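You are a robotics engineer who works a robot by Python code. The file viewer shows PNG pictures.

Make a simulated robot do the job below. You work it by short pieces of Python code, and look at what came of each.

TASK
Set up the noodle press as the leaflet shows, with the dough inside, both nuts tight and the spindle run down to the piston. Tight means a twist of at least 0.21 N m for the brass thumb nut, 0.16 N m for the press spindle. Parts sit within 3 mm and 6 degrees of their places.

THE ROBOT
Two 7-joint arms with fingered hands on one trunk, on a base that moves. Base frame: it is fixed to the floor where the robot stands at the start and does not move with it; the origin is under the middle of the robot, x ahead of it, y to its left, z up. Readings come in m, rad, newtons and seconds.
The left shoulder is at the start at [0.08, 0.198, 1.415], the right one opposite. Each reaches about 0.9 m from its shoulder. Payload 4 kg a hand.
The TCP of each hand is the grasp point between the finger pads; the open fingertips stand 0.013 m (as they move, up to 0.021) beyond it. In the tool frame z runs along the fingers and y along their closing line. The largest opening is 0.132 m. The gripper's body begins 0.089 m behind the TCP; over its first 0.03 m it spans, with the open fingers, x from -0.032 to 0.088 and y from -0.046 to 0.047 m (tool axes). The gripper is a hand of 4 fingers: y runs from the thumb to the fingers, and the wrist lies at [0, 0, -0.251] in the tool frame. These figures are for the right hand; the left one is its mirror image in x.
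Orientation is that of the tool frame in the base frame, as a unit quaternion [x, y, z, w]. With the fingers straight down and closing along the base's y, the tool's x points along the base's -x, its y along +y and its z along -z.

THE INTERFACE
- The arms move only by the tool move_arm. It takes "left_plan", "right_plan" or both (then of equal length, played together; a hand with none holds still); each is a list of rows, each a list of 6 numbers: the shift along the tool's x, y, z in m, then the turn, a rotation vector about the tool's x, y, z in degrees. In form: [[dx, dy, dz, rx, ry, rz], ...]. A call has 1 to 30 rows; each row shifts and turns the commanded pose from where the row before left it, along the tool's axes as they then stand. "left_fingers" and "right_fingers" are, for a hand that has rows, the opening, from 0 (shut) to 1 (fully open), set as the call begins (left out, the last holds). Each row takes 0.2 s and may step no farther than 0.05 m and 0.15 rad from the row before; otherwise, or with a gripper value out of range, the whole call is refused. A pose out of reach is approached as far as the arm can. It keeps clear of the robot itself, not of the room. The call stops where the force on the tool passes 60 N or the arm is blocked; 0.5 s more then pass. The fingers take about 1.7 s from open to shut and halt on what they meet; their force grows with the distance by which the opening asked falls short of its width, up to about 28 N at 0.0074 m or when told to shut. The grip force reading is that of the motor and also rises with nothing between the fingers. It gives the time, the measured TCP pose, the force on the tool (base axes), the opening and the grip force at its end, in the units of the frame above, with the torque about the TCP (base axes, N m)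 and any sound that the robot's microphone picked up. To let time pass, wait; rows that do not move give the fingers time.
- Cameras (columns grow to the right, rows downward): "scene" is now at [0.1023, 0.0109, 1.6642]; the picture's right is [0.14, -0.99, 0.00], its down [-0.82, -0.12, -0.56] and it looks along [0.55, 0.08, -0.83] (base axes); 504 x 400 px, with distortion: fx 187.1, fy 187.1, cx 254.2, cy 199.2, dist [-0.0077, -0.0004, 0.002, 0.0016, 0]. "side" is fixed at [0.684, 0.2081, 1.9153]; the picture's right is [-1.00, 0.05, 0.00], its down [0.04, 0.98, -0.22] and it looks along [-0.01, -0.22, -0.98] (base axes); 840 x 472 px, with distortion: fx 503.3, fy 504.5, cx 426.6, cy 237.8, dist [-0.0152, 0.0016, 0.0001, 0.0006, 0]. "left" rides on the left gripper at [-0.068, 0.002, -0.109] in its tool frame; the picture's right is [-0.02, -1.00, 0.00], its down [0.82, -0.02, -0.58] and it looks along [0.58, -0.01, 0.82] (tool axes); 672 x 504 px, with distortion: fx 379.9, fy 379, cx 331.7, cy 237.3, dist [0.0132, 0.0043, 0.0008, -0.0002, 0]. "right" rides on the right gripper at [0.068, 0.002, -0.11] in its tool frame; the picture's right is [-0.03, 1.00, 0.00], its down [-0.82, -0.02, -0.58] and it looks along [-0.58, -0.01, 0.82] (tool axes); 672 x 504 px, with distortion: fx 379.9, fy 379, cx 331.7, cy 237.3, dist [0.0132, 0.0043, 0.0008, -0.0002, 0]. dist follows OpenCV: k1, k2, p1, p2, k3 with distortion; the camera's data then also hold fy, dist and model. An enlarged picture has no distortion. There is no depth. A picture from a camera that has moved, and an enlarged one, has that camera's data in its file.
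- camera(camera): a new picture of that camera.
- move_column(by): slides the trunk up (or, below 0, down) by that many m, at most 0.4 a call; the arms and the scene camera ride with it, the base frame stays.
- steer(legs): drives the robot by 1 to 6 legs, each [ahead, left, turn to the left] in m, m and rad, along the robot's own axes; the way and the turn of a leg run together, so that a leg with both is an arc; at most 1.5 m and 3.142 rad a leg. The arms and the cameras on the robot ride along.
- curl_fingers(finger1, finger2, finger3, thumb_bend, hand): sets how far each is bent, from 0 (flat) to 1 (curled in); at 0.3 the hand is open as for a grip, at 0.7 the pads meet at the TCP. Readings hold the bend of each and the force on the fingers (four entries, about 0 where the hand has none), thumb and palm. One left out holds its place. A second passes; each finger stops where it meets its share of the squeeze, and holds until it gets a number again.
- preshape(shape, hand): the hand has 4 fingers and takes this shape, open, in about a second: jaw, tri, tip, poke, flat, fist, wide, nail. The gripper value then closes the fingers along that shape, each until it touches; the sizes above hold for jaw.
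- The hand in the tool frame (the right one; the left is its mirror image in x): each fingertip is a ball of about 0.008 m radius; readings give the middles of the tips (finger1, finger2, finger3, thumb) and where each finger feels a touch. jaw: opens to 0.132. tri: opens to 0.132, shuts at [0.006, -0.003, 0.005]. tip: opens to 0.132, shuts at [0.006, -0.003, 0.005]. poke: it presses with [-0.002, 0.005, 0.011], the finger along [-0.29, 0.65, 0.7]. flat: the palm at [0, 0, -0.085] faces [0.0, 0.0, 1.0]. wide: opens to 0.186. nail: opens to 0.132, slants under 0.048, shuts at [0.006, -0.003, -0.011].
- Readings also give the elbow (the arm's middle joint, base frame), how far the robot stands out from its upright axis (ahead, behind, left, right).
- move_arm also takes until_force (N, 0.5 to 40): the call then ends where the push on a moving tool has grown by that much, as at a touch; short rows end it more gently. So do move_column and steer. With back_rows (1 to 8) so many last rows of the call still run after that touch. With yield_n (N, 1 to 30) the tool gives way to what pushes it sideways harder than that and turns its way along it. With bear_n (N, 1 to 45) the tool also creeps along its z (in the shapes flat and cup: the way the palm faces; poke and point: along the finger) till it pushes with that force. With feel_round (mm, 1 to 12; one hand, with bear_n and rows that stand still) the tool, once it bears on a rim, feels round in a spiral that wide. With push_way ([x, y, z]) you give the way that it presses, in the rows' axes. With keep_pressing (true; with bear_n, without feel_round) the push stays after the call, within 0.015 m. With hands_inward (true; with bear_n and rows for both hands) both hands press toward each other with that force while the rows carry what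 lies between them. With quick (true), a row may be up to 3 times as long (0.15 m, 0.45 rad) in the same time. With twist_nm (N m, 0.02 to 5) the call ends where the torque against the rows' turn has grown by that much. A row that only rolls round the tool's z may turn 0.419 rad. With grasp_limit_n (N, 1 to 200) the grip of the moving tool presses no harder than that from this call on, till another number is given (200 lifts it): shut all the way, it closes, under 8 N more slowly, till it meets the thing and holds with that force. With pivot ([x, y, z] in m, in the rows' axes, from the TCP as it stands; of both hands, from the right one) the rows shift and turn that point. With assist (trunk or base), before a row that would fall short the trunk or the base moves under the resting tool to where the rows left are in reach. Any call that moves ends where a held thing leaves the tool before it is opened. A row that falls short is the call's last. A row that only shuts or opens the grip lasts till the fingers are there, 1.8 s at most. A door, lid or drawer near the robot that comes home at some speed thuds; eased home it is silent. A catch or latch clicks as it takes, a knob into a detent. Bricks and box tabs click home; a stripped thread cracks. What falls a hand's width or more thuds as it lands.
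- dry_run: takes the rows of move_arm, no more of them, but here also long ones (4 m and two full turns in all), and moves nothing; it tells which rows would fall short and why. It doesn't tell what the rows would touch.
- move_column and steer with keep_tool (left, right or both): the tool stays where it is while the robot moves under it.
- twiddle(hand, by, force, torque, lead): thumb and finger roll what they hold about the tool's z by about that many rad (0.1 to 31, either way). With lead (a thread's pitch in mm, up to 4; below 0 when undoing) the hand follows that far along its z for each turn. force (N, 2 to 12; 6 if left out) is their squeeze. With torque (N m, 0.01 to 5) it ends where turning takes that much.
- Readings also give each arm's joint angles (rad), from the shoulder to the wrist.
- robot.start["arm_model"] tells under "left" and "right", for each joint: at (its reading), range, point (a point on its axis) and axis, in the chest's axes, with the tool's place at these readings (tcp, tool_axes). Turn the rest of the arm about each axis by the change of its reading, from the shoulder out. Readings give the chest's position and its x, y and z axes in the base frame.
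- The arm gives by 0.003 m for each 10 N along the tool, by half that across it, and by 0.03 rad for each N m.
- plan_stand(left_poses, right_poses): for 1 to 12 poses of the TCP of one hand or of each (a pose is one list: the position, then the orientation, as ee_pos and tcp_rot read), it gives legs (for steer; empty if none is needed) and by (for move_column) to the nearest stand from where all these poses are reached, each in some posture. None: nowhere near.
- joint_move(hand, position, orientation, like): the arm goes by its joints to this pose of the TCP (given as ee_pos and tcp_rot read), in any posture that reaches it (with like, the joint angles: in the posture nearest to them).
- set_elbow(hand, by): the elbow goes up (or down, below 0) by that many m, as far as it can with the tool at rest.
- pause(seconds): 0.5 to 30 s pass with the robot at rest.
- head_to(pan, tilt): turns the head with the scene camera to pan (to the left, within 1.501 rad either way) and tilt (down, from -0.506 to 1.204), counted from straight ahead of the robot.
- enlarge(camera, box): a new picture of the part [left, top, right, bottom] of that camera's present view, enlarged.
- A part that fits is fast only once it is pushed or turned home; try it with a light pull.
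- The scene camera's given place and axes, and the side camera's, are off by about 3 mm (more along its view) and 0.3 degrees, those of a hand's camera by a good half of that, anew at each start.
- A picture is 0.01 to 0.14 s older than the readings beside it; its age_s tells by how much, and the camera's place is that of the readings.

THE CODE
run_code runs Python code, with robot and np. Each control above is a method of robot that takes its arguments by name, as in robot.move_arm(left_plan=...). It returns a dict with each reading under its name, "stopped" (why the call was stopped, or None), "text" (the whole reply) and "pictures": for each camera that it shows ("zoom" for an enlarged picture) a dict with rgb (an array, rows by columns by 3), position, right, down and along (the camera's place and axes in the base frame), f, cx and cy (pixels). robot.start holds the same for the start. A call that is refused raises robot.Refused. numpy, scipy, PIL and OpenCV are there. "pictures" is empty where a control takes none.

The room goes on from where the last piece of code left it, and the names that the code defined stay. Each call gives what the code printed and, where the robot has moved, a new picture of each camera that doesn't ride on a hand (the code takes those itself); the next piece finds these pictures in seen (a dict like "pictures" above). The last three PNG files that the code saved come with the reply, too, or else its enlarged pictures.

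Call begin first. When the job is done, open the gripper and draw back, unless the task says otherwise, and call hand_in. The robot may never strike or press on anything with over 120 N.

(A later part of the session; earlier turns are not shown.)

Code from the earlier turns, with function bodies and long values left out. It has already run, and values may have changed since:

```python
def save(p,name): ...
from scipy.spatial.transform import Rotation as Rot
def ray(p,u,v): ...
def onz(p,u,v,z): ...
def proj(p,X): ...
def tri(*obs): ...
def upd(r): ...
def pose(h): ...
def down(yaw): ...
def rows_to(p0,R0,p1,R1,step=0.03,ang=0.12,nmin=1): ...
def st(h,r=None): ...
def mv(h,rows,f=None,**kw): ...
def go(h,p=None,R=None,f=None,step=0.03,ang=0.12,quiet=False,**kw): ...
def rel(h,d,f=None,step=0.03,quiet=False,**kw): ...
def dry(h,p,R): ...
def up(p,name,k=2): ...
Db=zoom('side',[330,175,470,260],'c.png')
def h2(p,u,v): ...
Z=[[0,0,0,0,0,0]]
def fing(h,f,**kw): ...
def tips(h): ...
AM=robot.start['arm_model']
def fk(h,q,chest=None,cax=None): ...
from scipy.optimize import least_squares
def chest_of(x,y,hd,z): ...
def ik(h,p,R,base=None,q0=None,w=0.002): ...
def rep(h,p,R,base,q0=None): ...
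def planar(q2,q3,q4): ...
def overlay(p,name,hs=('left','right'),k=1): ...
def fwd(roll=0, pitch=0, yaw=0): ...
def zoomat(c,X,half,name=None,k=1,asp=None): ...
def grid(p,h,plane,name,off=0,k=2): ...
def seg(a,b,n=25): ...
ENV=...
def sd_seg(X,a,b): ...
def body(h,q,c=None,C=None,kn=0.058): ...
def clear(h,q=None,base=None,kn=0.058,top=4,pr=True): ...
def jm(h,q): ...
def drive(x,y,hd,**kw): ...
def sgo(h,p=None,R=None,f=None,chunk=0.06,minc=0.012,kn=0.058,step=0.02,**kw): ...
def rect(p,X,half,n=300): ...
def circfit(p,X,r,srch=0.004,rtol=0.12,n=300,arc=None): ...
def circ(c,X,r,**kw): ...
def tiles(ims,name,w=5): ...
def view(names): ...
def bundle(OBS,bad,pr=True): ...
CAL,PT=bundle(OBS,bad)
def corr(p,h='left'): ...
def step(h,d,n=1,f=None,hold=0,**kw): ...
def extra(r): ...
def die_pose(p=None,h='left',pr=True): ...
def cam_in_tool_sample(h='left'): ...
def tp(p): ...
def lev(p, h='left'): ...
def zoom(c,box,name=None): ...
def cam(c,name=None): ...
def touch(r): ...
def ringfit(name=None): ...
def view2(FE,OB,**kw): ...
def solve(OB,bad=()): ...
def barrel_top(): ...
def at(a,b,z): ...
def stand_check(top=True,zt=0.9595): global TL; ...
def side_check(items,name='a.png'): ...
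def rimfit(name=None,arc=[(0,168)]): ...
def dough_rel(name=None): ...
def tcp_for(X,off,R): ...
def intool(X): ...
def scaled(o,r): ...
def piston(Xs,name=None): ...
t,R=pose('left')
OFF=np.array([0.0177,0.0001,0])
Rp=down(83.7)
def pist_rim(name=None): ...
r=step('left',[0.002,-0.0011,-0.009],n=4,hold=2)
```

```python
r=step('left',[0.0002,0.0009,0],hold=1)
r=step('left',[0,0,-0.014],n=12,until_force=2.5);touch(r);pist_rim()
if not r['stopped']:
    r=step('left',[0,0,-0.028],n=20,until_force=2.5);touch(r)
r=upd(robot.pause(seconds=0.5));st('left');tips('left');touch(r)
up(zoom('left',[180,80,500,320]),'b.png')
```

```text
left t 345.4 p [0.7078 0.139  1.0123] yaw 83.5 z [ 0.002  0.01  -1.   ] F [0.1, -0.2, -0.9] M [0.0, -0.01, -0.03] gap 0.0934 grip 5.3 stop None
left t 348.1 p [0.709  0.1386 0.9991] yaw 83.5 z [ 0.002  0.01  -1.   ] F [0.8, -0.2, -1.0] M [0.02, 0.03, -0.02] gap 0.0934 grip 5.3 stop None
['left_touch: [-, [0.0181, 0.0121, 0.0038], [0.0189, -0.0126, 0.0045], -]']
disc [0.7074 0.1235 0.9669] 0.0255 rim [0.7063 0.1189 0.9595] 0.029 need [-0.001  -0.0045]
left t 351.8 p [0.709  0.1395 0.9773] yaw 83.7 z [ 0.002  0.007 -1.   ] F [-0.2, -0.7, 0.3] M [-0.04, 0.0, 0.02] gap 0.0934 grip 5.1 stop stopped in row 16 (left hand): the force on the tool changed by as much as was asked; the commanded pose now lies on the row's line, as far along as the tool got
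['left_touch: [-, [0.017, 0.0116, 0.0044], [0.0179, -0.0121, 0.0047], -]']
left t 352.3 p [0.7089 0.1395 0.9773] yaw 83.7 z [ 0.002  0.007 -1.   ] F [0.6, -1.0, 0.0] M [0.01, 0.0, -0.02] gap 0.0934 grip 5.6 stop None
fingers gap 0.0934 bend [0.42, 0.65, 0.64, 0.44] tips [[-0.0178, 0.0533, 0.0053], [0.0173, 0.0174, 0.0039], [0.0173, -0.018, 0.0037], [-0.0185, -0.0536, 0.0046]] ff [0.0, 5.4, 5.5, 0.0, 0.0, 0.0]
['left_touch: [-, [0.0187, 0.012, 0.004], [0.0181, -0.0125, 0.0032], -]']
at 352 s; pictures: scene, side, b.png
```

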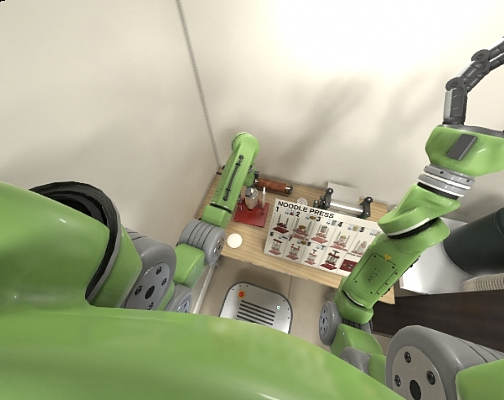

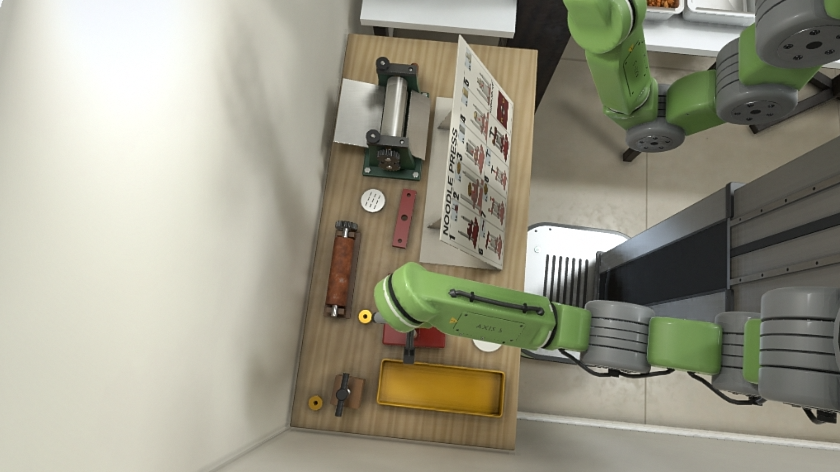

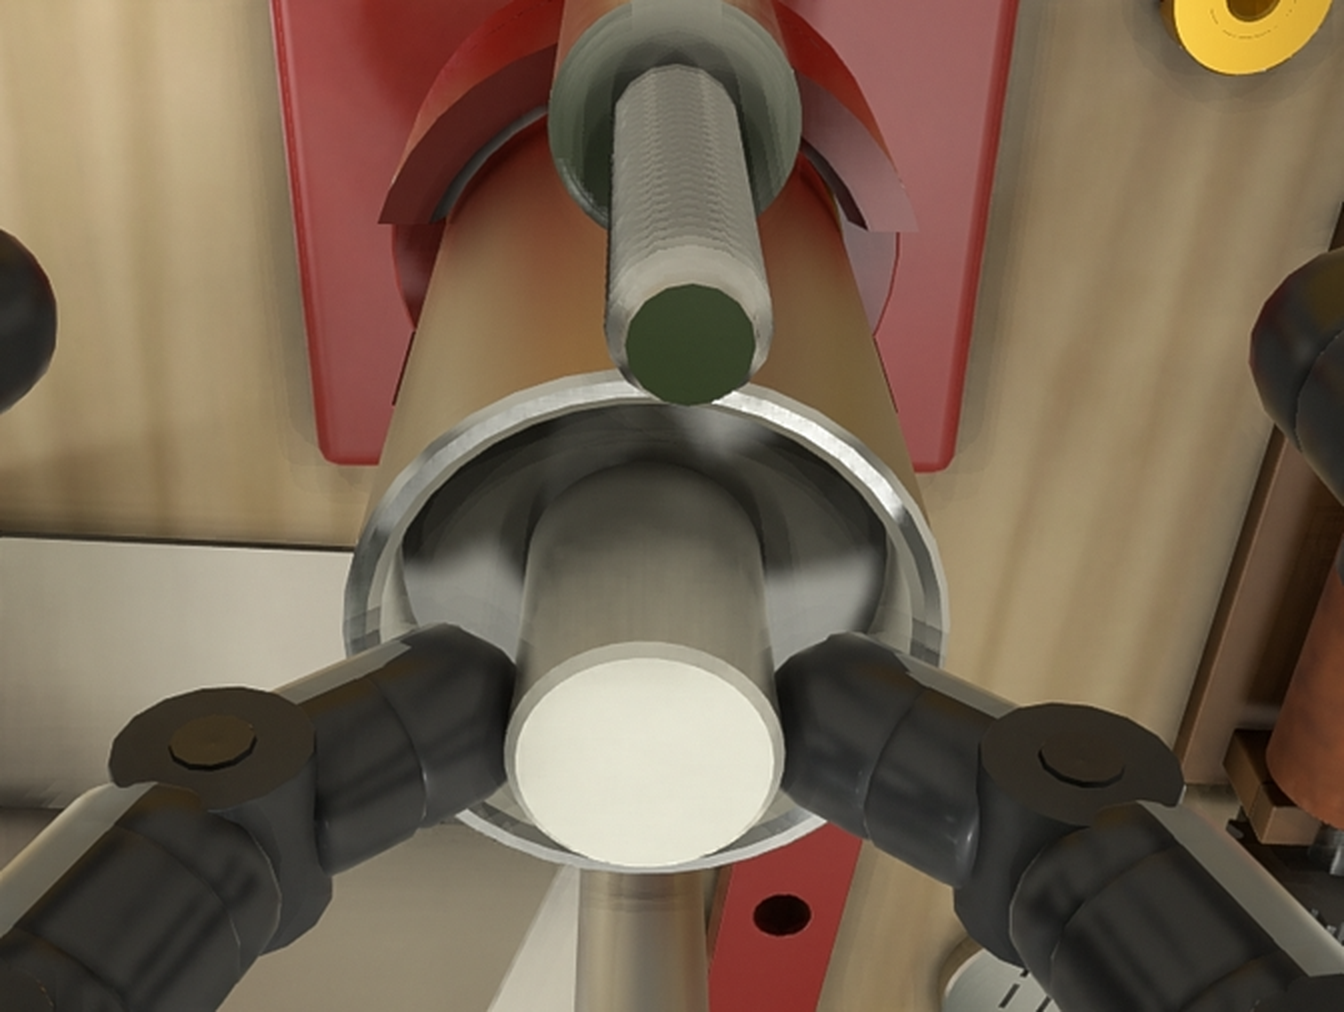

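```python
t,R=pose('left');Xs=t+R.apply([0.018,0,-0.002])
a=circ('left',Xs,0.0113,rtol=0.04);print(a[0],a[1],scaled(a,0.0113))
r=upd(robot.curl_fingers(hand='left',finger2=0.6,finger3=0.6));st('left');tips('left');touch(r);extra(r)
r=upd(robot.pause(seconds=0.5));tips('left')
a=circ('left',Xs,0.0113,rtol=0.04);print(a[0],a[1],scaled(a,0.0113))
r=step('left',[0,0,0.07],n=10);touch(r)
sgo('left',at(0.02,0,1.05),down(173.7),kn=0.066,f=0.8)
FE={'stem':(at(0,0,0.977),0.0112),'rim':(at(0,0,0.9595),0.0268),'studR':(PT['studR'],0.003),'studL':(PT['studL'],0.003)}
OB=[];TL=[];view2(FE,OB,rtol=0.03,srch=0.004)
sgo('left',at(-0.035,0,1.05),down(173.7),kn=0.066);view2(FE,OB,rtol=0.03,srch=0.004)
tiles(TL,'a.png',4);s=solve(OB)
```

```text
[0.7067 0.1213 0.9792] 0.011452345866555231 [0.7068 0.1225 0.9806]
left t 353.4 p [0.7089 0.1398 0.9771] yaw 83.7 z [ 0.002  0.007 -1.   ] F [1.0, 0.3, -1.0] M [0.03, 0.03, -0.02] gap 0.0934 grip 0.0 stop None
fingers gap 0.0934 bend [0.42, 0.6, 0.6, 0.44] tips [[-0.0178, 0.0533, 0.0053], [0.0181, 0.0241, 0.0056], [0.0181, -0.0251, 0.0051], [-0.0185, -0.0536, 0.0046]] ff [0.0, 0.1, 0.1, 0.0, 0.0, 0.0]
[]
fingers gap 0.0934 bend [0.42, 0.6, 0.6, 0.44] tips [[-0.0178, 0.0533, 0.0053], [0.0181, 0.0241, 0.0056], [0.0181, -0.0251, 0.0051], [-0.0185, -0.0536, 0.0046]] ff [0.1, 0.1, 0.0, 0.0, 0.1, 0.0]
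[0.7069 0.1203 0.9792] 0.01127000845662135 [0.7069 0.1201 0.9789]
left t 356.2 p [0.7091 0.1382 1.0471] yaw 83.7 z [ 0.003  0.008 -1.   ] F [-0.7, -0.1, -0.2] M [0.0, 0.0, 0.01] gap 0.0934 grip 0.1 stop None
[]
left t 360.5 p [0.7266 0.1182 1.0517] yaw 173.8 z [-0.002 -0.006 -1.   ] F [-0.1, 0.2, 0.0] M [-0.01, -0.02, 0.0] gap 0.1034 grip 0.1 stop None
  q [-0.07 -0.16  1.54  0.49  0.9  -2.38 -0.53] pitch -17 chest z 1.4096 [(0.04, 'g+1+1', 'studR'), (0.04, 'g+1-1', 'studL'), (0.052, 'g-1+1', 'studR'), (0.052, 'g-1-1', 'studL')]
0 stem [0.7059 0.1194 0.977 ] 0.0117
1 rim [0.705  0.1194 0.9595] 0.0271
2 studR [0.699  0.0639 1.0201] 0.003
3 studL [0.7117 0.1764 1.0197] 0.003
left t 361.6 p [0.6714 0.1275 1.0494] yaw 173.8 z [ 0.01   0.005 -1.   ] F [0.5, -0.2, -0.5] M [0.01, 0.01, 0.01] gap 0.1034 grip 0.0 stop None
  q [-0.09 -0.45  1.58  0.83  1.02 -2.56 -0.39] pitch -23 chest z 1.4068 [(0.041, 'g-1+1', 'studR'), (0.042, 'g-1-1', 'studL'), (0.061, 'g+1+1', 'studR'), (0.061, 'g+1-1', 'studL')]
4 stem [0.7074 0.1203 0.977 ] 0.0115
5 rim [0.706  0.1202 0.9595] 0.0271
6 studR [0.6993 0.0649 1.0201] 0.003
7 studL [0.7121 0.177  1.0197] 0.003
rim [0.7044 0.1199 0.9625] r [0.0267 0.0267]
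stem [0.7049 0.12   0.9811] r [0.0114 0.0112]
studL [0.7115 0.1765 1.0203] r [0.003 0.003]
studR [0.6987 0.0648 1.021 ] r [0.003 0.003]
at 362 s; pictures: scene, side, a.png
```

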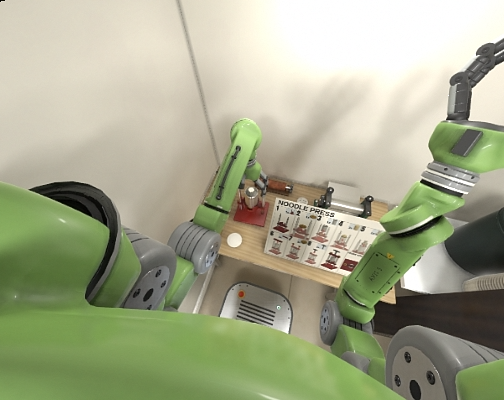

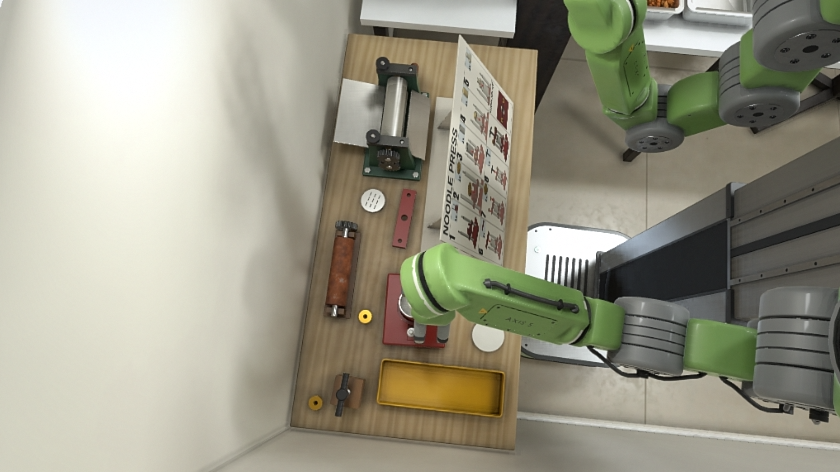

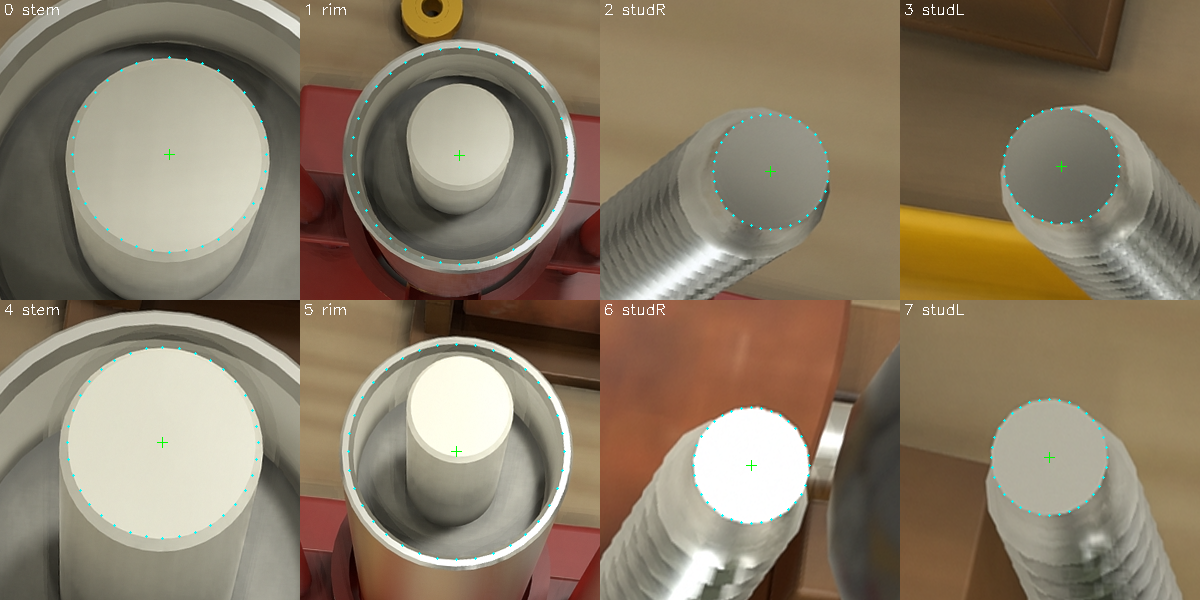

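```python
sgo('left',[0.74,-0.03,1.07],down(110),kn=0.066)
Lb=cam('left','a.png')
print('strut foot',onz(Db,573,294,0.762))
BARC=np.array([0.7235,-0.093,0.773])
def ikJ4(p,R,base,j4):
    c,C=chest_of(*base);rg=np.array(AM['left']['range'])
    def f(q):
        t,T,_,_=fk('left',q,c,C);return np.r_[t-p,0.3*(Rot.from_matrix(T)*R.inv()).as_rotvec(),0.02*(q[3]-j4)]
    s=least_squares(f,np.array([-0.4,0.6,0.2,0.3,0.3,-1.2,-2.0]),bounds=(rg[:,0],rg[:,1]));return s.x,np.linalg.norm(s.fun[:6])
for base in [(0.20,0.045,-10,1.43),(0.22,0.045,-10,1.43),(0.25,0.045,-10,1.43),(0.28,0.10,-10,1.43)]:
  for tilt in (0,8):
    R=Rot.from_rotvec(np.radians(tilt)*np.array([np.cos(np.radians(77.3)),np.sin(np.radians(77.3)),0]))*down(77.3)
    q,e=ikJ4(BARC,R,base,0.25);print(base,tilt,'err',round(e,4));clear('left',q,base,top=3)
```

```text
left t 365.7 p [ 0.7401 -0.0305  1.0716] yaw 110.1 z [ 0.001 -0.008 -1.   ] F [0.4, -1.1, -0.4] M [0.02, -0.01, -0.03] gap 0.1034 grip 0.1 stop None
  q [-0.35  0.28  1.03  0.65  1.03 -2.55 -1.24] pitch -22 chest z 1.411 [(0.066, 'g+1+1', 'leaflet'), (0.075, 'g-1+1', 'leaflet'), (0.098, 'f+1+1', 'leaflet'), (0.104, 'f-1+1', 'leaflet')]
strut foot [ 0.6694 -0.0707  0.762 ]
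(0.2, 0.045, -10, 1.43) 0 err 0.0111
  q [-0.48  0.9  -0.2   0.31  0.32 -1.17 -2.39] pitch 32 chest z 1.411 [(0.001, 'fore', 'leaflet'), (0.017, 'wrist', 'leaflet'), (0.04, 'neck', 'leaflet')]
(0.2, 0.045, -10, 1.43) 8 err 0.0326
  q [-0.46  0.92 -0.21  0.32  0.42 -1.3  -2.4 ] pitch 31 chest z 1.411 [(0.014, 'fore', 'leaflet'), (0.032, 'wrist', 'leaflet'), (0.05, 'cam', 'postR')]
(0.22, 0.045, -10, 1.43) 0 err 0.001
  q [-0.51  0.89 -0.17  0.26  0.32 -1.16 -2.37] pitch 33 chest z 1.411 [(0.004, 'fore', 'leaflet'), (0.027, 'wrist', 'leaflet'), (0.05, 'neck', 'leaflet')]
(0.22, 0.045, -10, 1.43) 8 err 0.0222
  q [-0.48  0.91 -0.2   0.32  0.43 -1.31 -2.37] pitch 31 chest z 1.411 [(0.017, 'fore', 'leaflet'), (0.041, 'wrist', 'leaflet'), (0.059, 'cam', 'postR')]
(0.25, 0.045, -10, 1.43) 0 err 0.0
  q [-0.55  0.49  0.36  0.25  0.36 -1.29 -2.28] pitch 27 chest z 1.411 [(-0.002, 'fore', 'leaflet'), (0.028, 'wrist', 'leaflet'), (0.051, 'neck', 'leaflet')]
(0.25, 0.045, -10, 1.43) 8 err 0.0072
  q [-0.51  0.9  -0.19  0.3   0.44 -1.31 -2.34] pitch 33 chest z 1.411 [(0.022, 'fore', 'leaflet'), (0.056, 'wrist', 'leaflet'), (0.064, 'elbow', 'leaflet')]
(0.28, 0.1, -10, 1.43) 0 err 0.0
  q [-0.67  0.73  0.06  0.25  0.34 -1.21 -2.18] pitch 31 chest z 1.411 [(0.005, 'fore', 'leaflet'), (0.028, 'wrist', 'leaflet'), (0.051, 'neck', 'leaflet')]
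(0.28, 0.1, -10, 1.43) 8 err 0.017
  q [-0.63  0.91 -0.2   0.31  0.45 -1.3  -2.23] pitch 32 chest z 1.411 [(0.023, 'fore', 'leaflet'), (0.048, 'wrist', 'leaflet'), (0.061, 'fore', 'studR')]
at 366 s; pictures: scene, side, a.png
```

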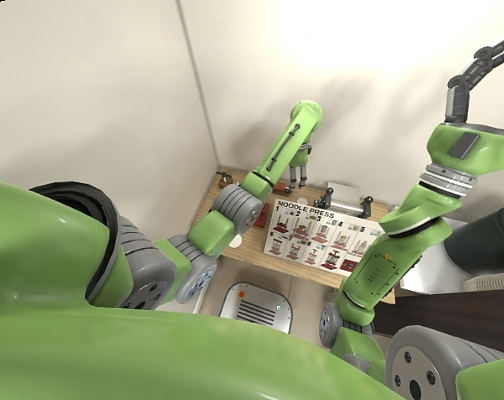

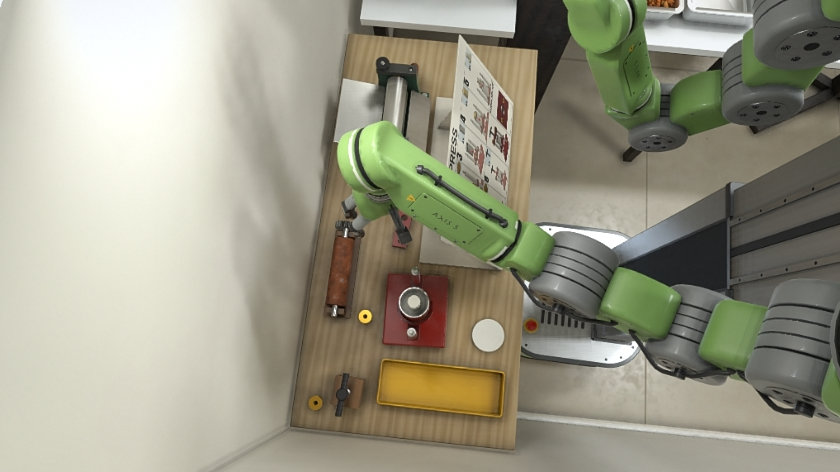

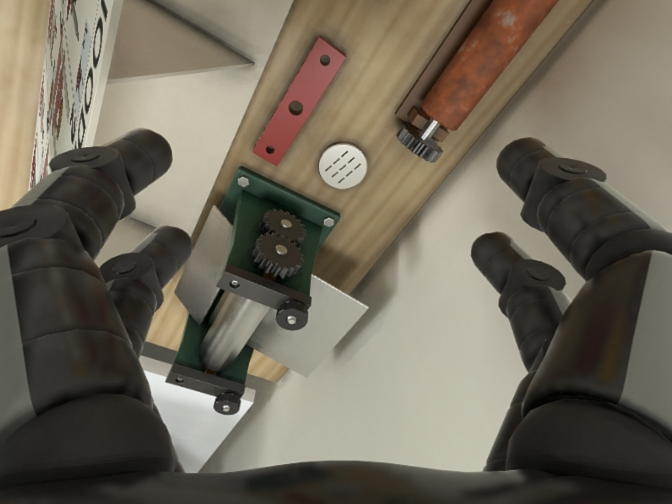

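```python
sgo('left',[0.68,0.0,1.07],down(100),kn=0.066,f=0.40)
drive(0.265,0.045,-10)
upd(robot.move_column(by=0.02));st('left');clear('left');clear('right')
FE={'hL':([0.736,-0.038,0.773],0.005),'hC':([0.7235,-0.093,0.773],0.0075),'hR':([0.7113,-0.1476,0.773],0.005)}
OB=[];TL=[]
view2(FE,OB,rtol=0.15)
sgo('left',[0.75,-0.09,1.0],down(77.3),kn=0.06);view2(FE,OB,rtol=0.15)
sgo('left',[0.80,-0.07,0.98],down(130),kn=0.06);view2(FE,OB,rtol=0.15)
tiles(TL,'a.png',3);HB=solve(OB);Lc=zoomat('left',BARC,0.11,'b.png',2)
```

```text
left t 368.7 p [0.6802 0.0005 1.0709] yaw 99.8 z [ 0.001  0.007 -1.   ] F [0.4, -0.4, -0.7] M [0.02, 0.01, 0.02] gap 0.053 grip 0.1 stop None
  q [-0.36 -0.11  1.41  0.67  1.06 -2.6  -1.38] pitch -23 chest z 1.4143 [(0.06, 'g-1+1', 'leaflet'), (0.064, 'g+1+1', 'leaflet'), (0.075, 'g+1-1', 'studR'), (0.095, 'g+1-1', 'leaflet')]
base [0.2664, 0.045, -0.172] None
left t 371.4 p [ 0.7668 -0.0026  1.088 ] yaw 99.8 z [ 0.002  0.006 -1.   ] F [0.0, -0.8, 0.7] M [0.0, 0.01, -0.02] gap 0.0529 grip 0.0 stop None
  q [-0.36 -0.11  1.42  0.66  1.05 -2.6  -1.38] pitch -23 chest z 1.4288 [(0.093, 'g+1+1', 'leaflet'), (0.094, 'g+1+1', 'studR'), (0.1, 'g-1+1', 'leaflet'), (0.115, 'f-1-1', 'backwall')]
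  q [ 0.   -0.26  0.56  2.35  2.6   0.2   1.29] pitch -62 chest z 1.4288 [(0.197, 'elbow', 'leaflet'), (0.204, 'fore', 'leaflet'), (0.21, 'g+1+1', 'backwall'), (0.22, 'upper', 'leaflet')]
0 hL [ 0.7373 -0.0404  0.773 ] 0.0052
1 hC [ 0.7247 -0.0955  0.773 ] 0.008
2 hR [ 0.7121 -0.1508  0.773 ] 0.005
left t 375.3 p [ 0.7504 -0.0906  1.0014] yaw 77.3 z [-0.006 -0.002 -1.   ] F [0.3, -0.2, 0.0] M [0.02, 0.01, 0.01] gap 0.0529 grip 0.1 stop None
  q [-0.53  0.1   0.98  0.74  0.84 -2.3  -1.81] pitch -14 chest z 1.4277 [(0.046, 'g-1+1', 'leaflet'), (0.049, 'g+1+1', 'leaflet'), (0.051, 'f-1+1', 'leaflet'), (0.053, 'f+1+1', 'leaflet')]
3 hL [ 0.7369 -0.0377  0.773 ] 0.005
4 hC [ 0.7244 -0.093   0.773 ] 0.0076
5 hR [ 0.7116 -0.1483  0.773 ] 0.005
left t 378.0 p [ 0.8    -0.0703  0.9811] yaw 129.9 z [-0.001  0.003 -1.   ] F [0.5, -0.1, 0.2] M [0.01, -0.02, 0.0] gap 0.0529 grip 0.1 stop None
  q [-0.44  0.22  0.93  0.56  0.72 -2.11 -1.11] pitch -8 chest z 1.4277 [(0.078, 'f-1-1', 'backwall'), (0.079, 'g-1-1', 'backwall'), (0.086, 'wrist', 'backwall'), (0.094, 'f+1+1', 'leaflet')]
6 hC [ 0.723  -0.0948  0.773 ] 0.0077
7 hR [ 0.7102 -0.1502  0.773 ] 0.0051
hC [ 0.7251 -0.0912  0.785 ] r [0.0077 0.0074 0.0074]
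hL [ 0.7379 -0.0372  0.786 ] r [0.0051 0.0048]
hR [ 0.7134 -0.1428  0.789 ] r [0.0048 0.0048 0.0048]
at 378 s; pictures: scene, side, a.png, b.png
```

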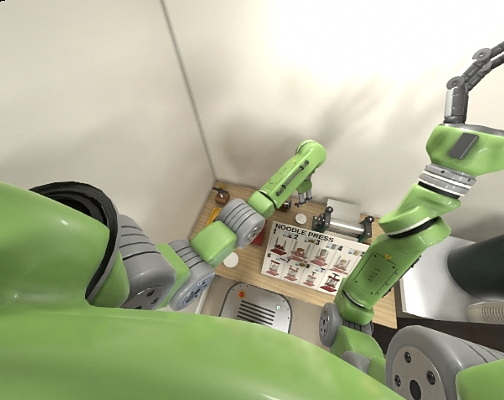

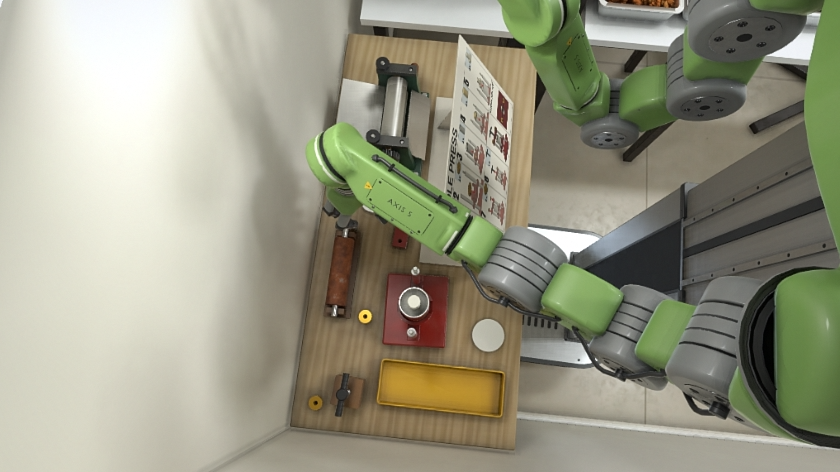

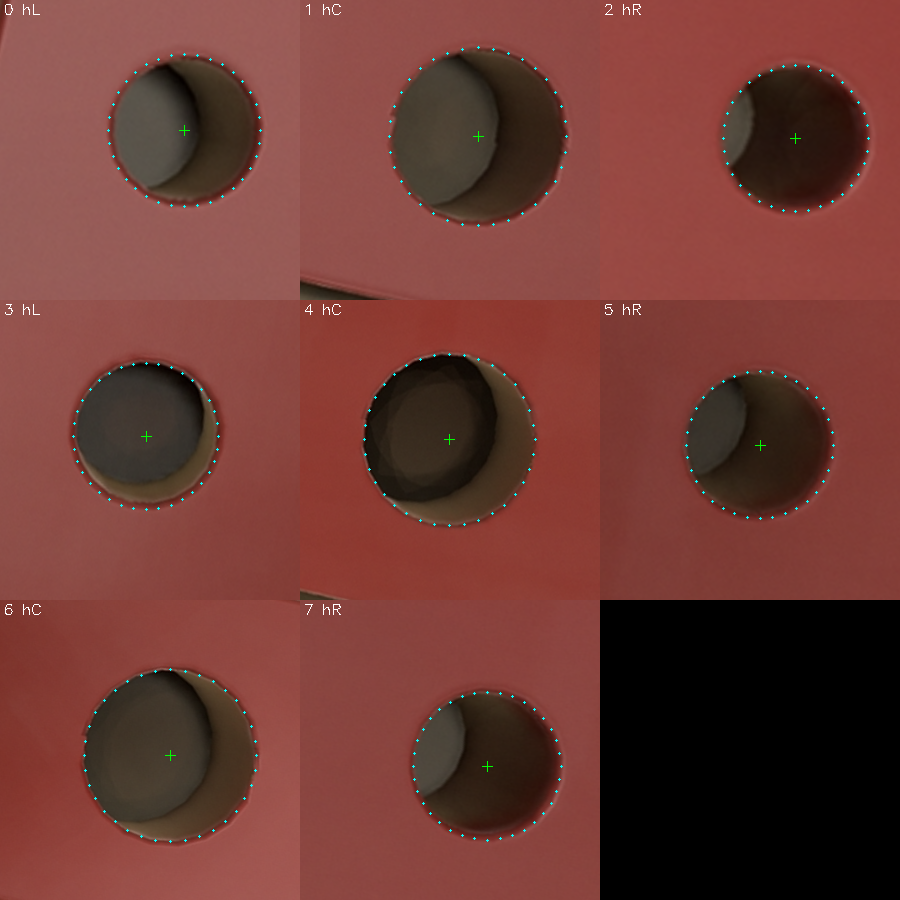

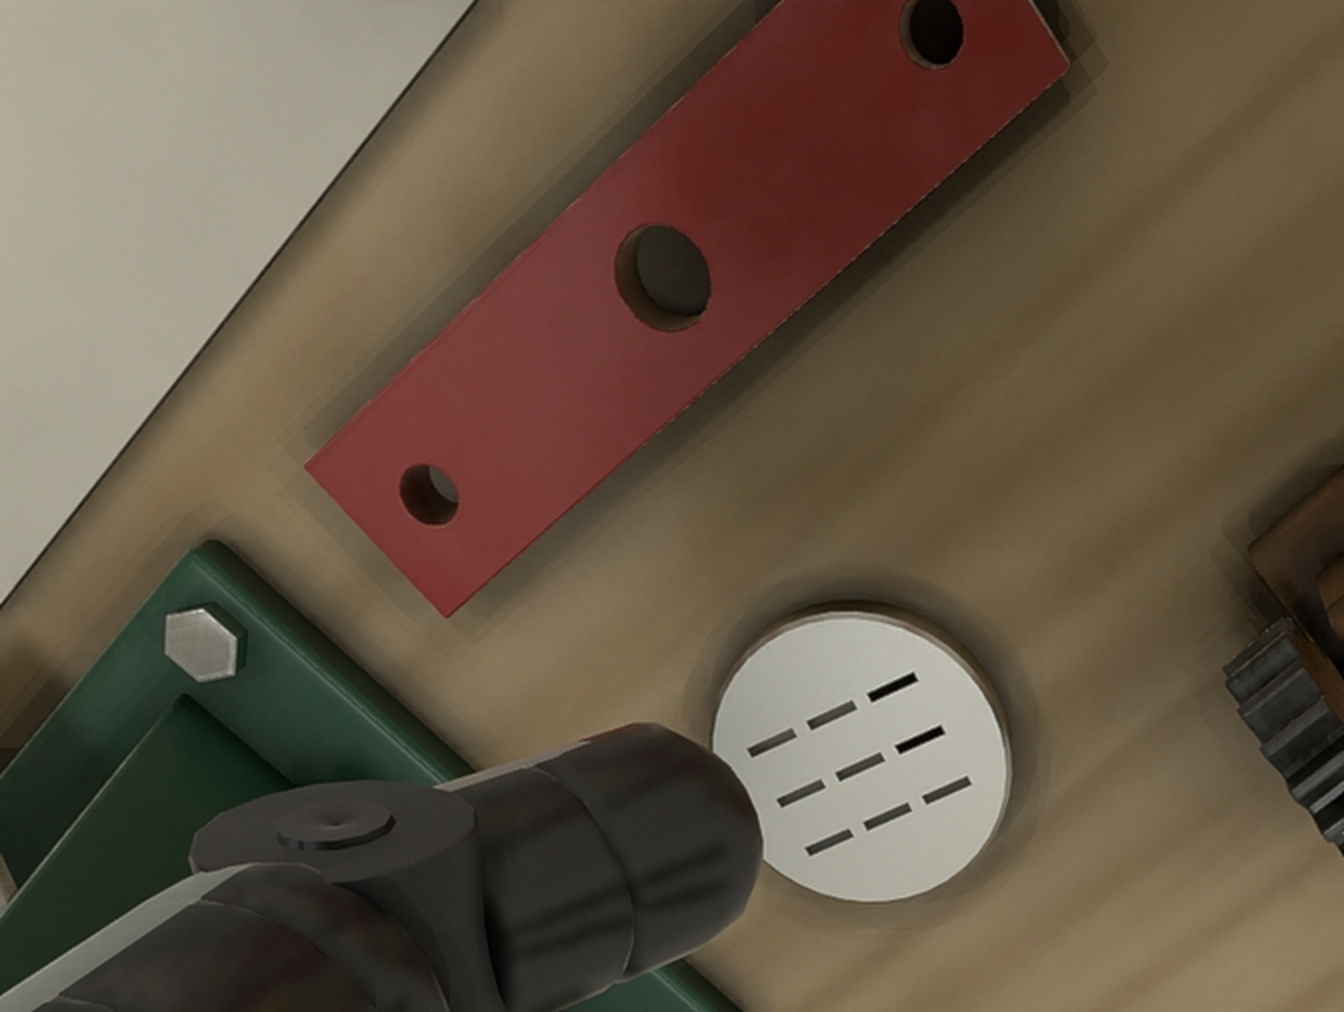

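```python
bax=np.array([np.cos(np.radians(77.2)),np.sin(np.radians(77.2)),0]);bn=np.array([bax[1],-bax[0],0])
def Rt(tilt,yaw=77.2): return Rot.from_rotvec(np.radians(tilt)*bax)*down(yaw)
print(Rt(6.5).apply([0,0,-0.251]))
BARC=np.array([0.7245,-0.093,0.7745])
ENV['strut']=(seg([0.670,-0.069,0.762],[0.61,-0.06,0.91],30),0.003)
g=BARC+bax*0.004
sgo('left',[g[0]+0.012,g[1],0.92],Rt(6.5),kn=0.06,f=0.36)
r=upd(robot.set_elbow(hand='left',by=0.08));clear('left')
sgo('left',[g[0]+0.004,g[1],0.84],Rt(6.5),kn=0.06,chunk=0.04,step=0.012)
r=upd(robot.set_elbow(hand='left',by=0.06));clear('left')
q,e,_,_=ik('left',np.array([g[0],g[1],0.779]),Rt(6.5));print(e);clear('left',q)
cam('left','a.png')
```

```text
[ 0.0277 -0.0063  0.2494]
left t 380.5 p [ 0.7356 -0.0896  0.9201] yaw 76.9 z [-0.11   0.023 -0.994] F [-0.5, 0.3, 0.3] M [0.03, -0.03, 0.04] gap 0.0483 grip 0.1 stop None
  q [-0.52  0.2   0.76  0.64  0.77 -2.1  -1.95] pitch -2 chest z 1.4277 [(0.044, 'f-1+1', 'leaflet'), (0.045, 'g-1+1', 'leaflet'), (0.047, 'f+1+1', 'leaflet'), (0.047, 'g+1+1', 'leaflet')]
  q [-0.52  0.2   1.12  0.07  0.61 -1.8  -2.12] pitch 11 chest z 1.4329 [(0.046, 'f-1+1', 'leaflet'), (0.046, 'g-1+1', 'leaflet'), (0.048, 'f+1+1', 'leaflet'), (0.049, 'g+1+1', 'leaflet')]
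left t 384.3 p [ 0.7277 -0.089   0.8385] yaw 77.1 z [-0.114  0.024 -0.993] F [0.2, 0.0, 0.0] M [0.04, -0.01, -0.02] gap 0.0483 grip 0.1 stop None
  q [-0.53  0.29  0.77  0.22  0.55 -1.64 -2.18] pitch 17 chest z 1.4246 [(0.037, 'g+1+1', 'strut'), (0.04, 'g-1+1', 'strut'), (0.048, 'f+1+1', 'strut'), (0.049, 'f-1+1', 'strut')]
  q [-0.53  0.32  0.79  0.12  0.52 -1.58 -2.21] pitch 20 chest z 1.4299 [(0.04, 'g+1+1', 'strut'), (0.042, 'g-1+1', 'strut'), (0.05, 'f+1+1', 'strut'), (0.052, 'f-1+1', 'strut')]
6.8189687647448e-05
  q [-0.54  0.57  0.31  0.18  0.45 -1.37 -2.29] pitch 29 chest z 1.4299 [(0.016, 'g+1+1', 'strut'), (0.02, 'fore', 'leaflet'), (0.023, 'g-1+1', 'strut'), (0.026, 'f+1+1', 'strut')]
at 385 s; pictures: scene, side, a.png
```

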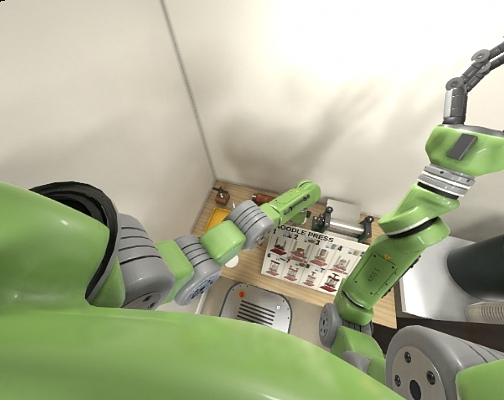

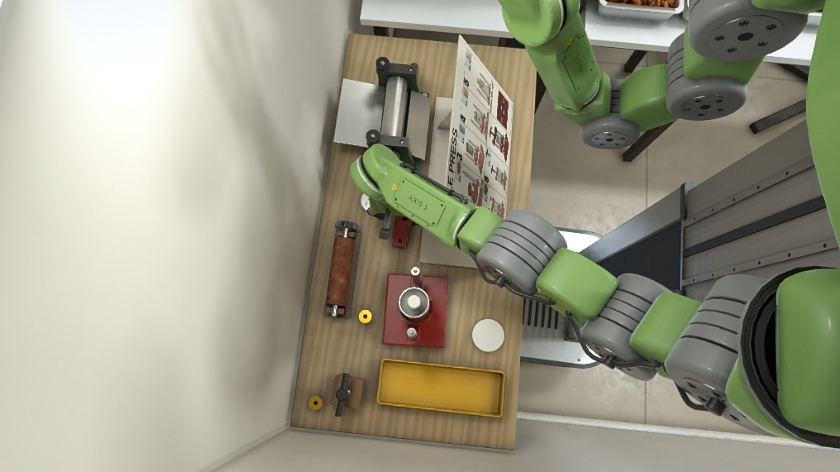

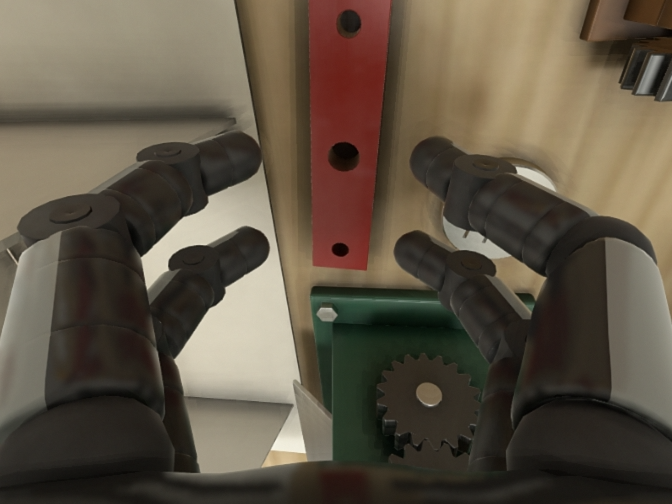

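```python
def barfit(Xc,ax=None,name=None):
    ax=bax if ax is None else ax;o=[circ('left',np.array(Xc)+ax*s,r_,rtol=0.06,srch=0.005) for s,r_ in ((0.0563,0.005),(0,0.0076),(-0.0563,0.005))]
    P=[x[0] if x else None for x in o]
    if name: tiles([x[2] for x in o if x],name)
    if all(p is not None for p in P):
        d=P[0]-P[2];print('bar centre',P[1],'az %.1f'%np.degrees(np.arctan2(d[1],d[0])),'span',round(np.linalg.norm(d),4),'in tool',[intool(p) for p in P])
    else: print(P)
    return P
sgo('left',[g[0]+0.002,g[1],0.805],Rt(6.5),kn=0.056,chunk=0.02,step=0.006,minc=0.008)
P=barfit(BARC,name='a.png');t,R=pose('left')
d=P[1]+bax*0.004-t
r=step('left',[d[0],d[1],0.787-t[2]],n=6,until_force=3);clear('left',kn=0.056)
r=step('left',[0,0,-0.012],n=10,until_force=2.5);clear('left',kn=0.056);touch(r)
barfit(BARC);cam('left','b.png');zoomat('scene',[0.66,-0.06,1.0],0.14,'c.png',2)
```

```text
left t 387.0 p [ 0.7264 -0.0892  0.8033] yaw 77.1 z [-0.106  0.028 -0.994] F [-0.2, 0.6, -0.3] M [-0.01, -0.02, 0.04] gap 0.0483 grip 0.1 stop None
  q [-0.54  0.37  0.58  0.25  0.51 -1.55 -2.21] pitch 21 chest z 1.4217 [(0.027, 'fore', 'leaflet'), (0.027, 'g+1+1', 'strut'), (0.032, 'g-1+1', 'strut'), (0.037, 'f+1+1', 'strut')]
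bar centre [ 0.7245 -0.0932  0.7745] az 77.1 span 0.1127 in tool [array([-0.052 , -0.0022,  0.0289]), array([ 0.0044, -0.0022,  0.0287]), array([ 0.0607, -0.0022,  0.0285])]
left t 388.5 p [ 0.7267 -0.0903  0.7886] yaw 77.1 z [-0.106  0.03  -0.994] F [-0.6, -0.6, 0.2] M [-0.02, 0.0, -0.03] gap 0.0483 grip 0.0 stop None
  q [-0.54  0.45  0.47  0.24  0.48 -1.48 -2.24] pitch 24 chest z 1.4215 [(0.019, 'fore', 'leaflet'), (0.021, 'g+1+1', 'strut'), (0.028, 'g-1+1', 'strut'), (0.031, 'f+1+1', 'strut')]
left t 391.0 p [ 0.7256 -0.0917  0.7789] yaw 77.1 z [-0.108  0.026 -0.994] F [-0.7, 0.1, 1.0] M [-0.05, -0.04, -0.04] gap 0.0483 grip 0.1 stop None
  q [-0.54  0.51  0.37  0.23  0.46 -1.43 -2.26] pitch 26 chest z 1.4216 [(0.013, 'fore', 'leaflet'), (0.016, 'g+1+1', 'strut'), (0.025, 'g-1+1', 'strut'), (0.026, 'f+1+1', 'strut')]
['left_touch: [-, -, [0.0193, -0.0304, 0.0143], -]']
bar centre [ 0.7239 -0.0965  0.7745] az 77.0 span 0.116 in tool [array([-0.053 ,  0.    ,  0.0045]), array([0.0051, 0.0001, 0.0044]), array([0.0629, 0.0001, 0.0043])]
at 391 s; pictures: scene, side, a.png, b.png, c.png
```

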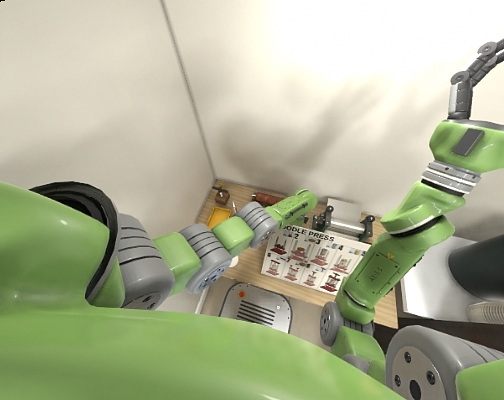

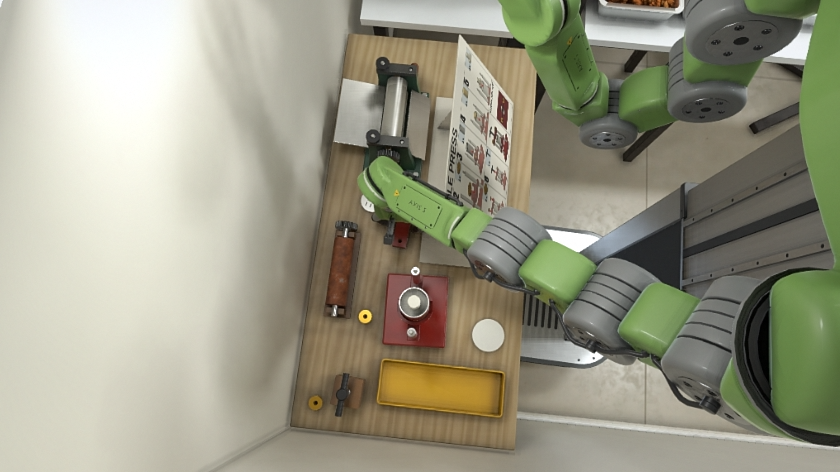

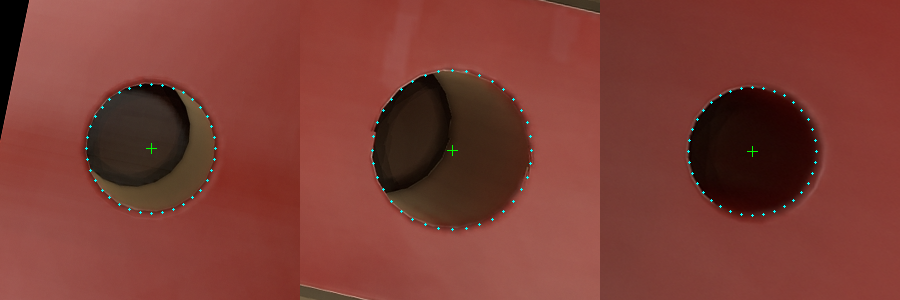

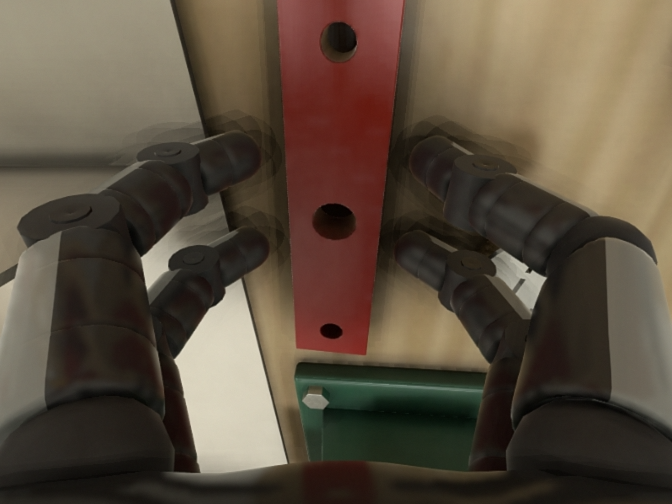

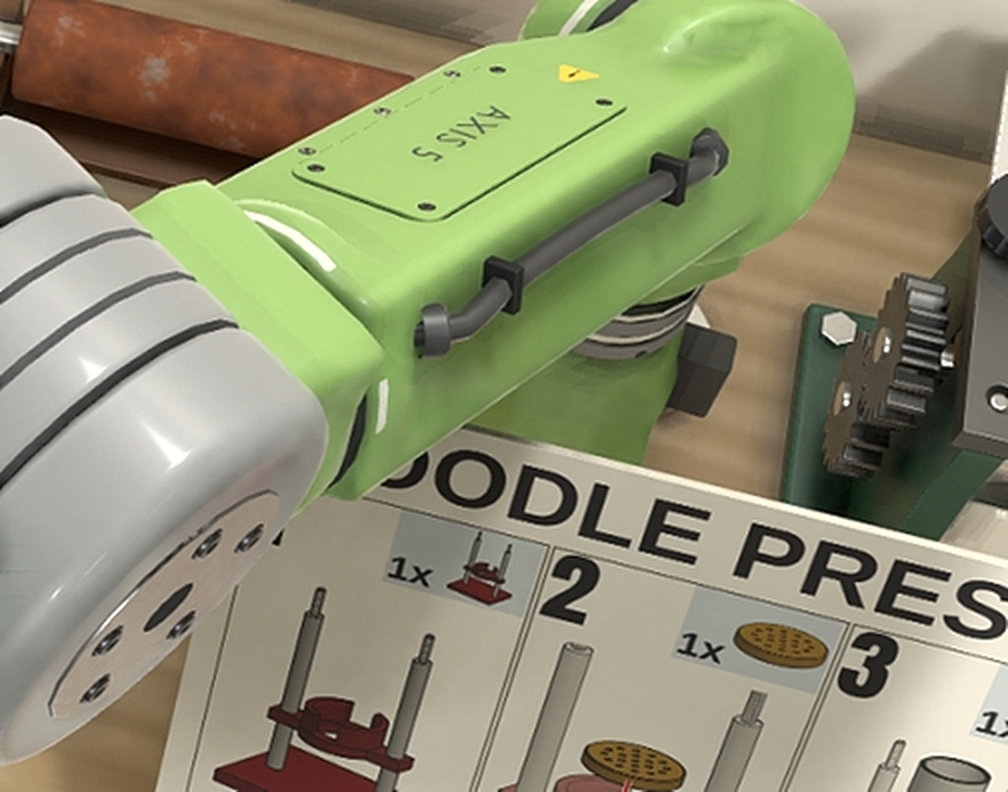

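```python
r=mv('left',Z,0.0,grasp_limit_n=20);st('left');tips('left');touch(r)
r=step('left',[0.001,0,0.007],n=4,hold=4);tips('left');touch(r)
t,R=pose('left');barfit(t+R.apply([0.004,0,0.0012]));clear('left',kn=0.056)
Lk=cam('left');up(Lk,'a.png')
```

```text
left t 392.3 p [ 0.725  -0.0906  0.7765] yaw 77.1 z [-0.108  0.029 -0.994] F [1.0, -0.3, 0.2] M [-0.04, -0.12, 0.03] gap 0.0295 grip 20.2 stop None
jaw gap 0.0295 bend [0.63, 0.63, 0.62, 0.61] tips [[-0.0178, 0.02, 0.0049], [0.0174, 0.0201, 0.0053], [0.0179, -0.0221, 0.0054], [-0.018, -0.022, 0.0051]] ff [12.8, 12.8, 13.5, 0.1, 12.8, 0.0]
['left_touch: [[-0.0185, 0.0152, 0.0038], [0.0182, 0.0155, 0.0034], [0.0174, -0.0177, 0.0052], [-0.0177, -0.016, 0.0055]]']
left t 394.4 p [ 0.7262 -0.0884  0.7838] yaw 77.1 z [-0.106  0.028 -0.994] F [-0.3, 0.2, -3.9] M [0.0, 0.02, 0.02] gap 0.0295 grip 20.4 stop None
jaw gap 0.0295 bend [0.63, 0.63, 0.62, 0.61] tips [[-0.0178, 0.02, 0.0049], [0.0174, 0.0201, 0.0053], [0.0179, -0.0221, 0.0054], [-0.018, -0.022, 0.0051]] ff [16.5, 16.7, 16.7, 0.0, 16.5, 0.0]
['left_touch: [[-0.018, 0.0149, 0.0042], [0.0179, 0.0142, 0.0041], [0.0176, -0.0161, 0.0046], [-0.0178, -0.0168, 0.0052]]']
bar centre [ 0.7255 -0.0926  0.7826] az 77.0 span 0.1133 in tool [array([-0.0526, -0.0005,  0.0013]), array([ 0.0042, -0.0004,  0.0012]), array([ 0.0607, -0.0003,  0.001 ])]
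  q [-0.54  0.47  0.43  0.23  0.48 -1.46 -2.25] pitch 25 chest z 1.4211 [(0.016, 'fore', 'leaflet'), (0.019, 'g+1+1', 'strut'), (0.025, 'g-1+1', 'strut'), (0.029, 'f+1+1', 'strut')]
at 394 s; pictures: scene, side, a.png
```

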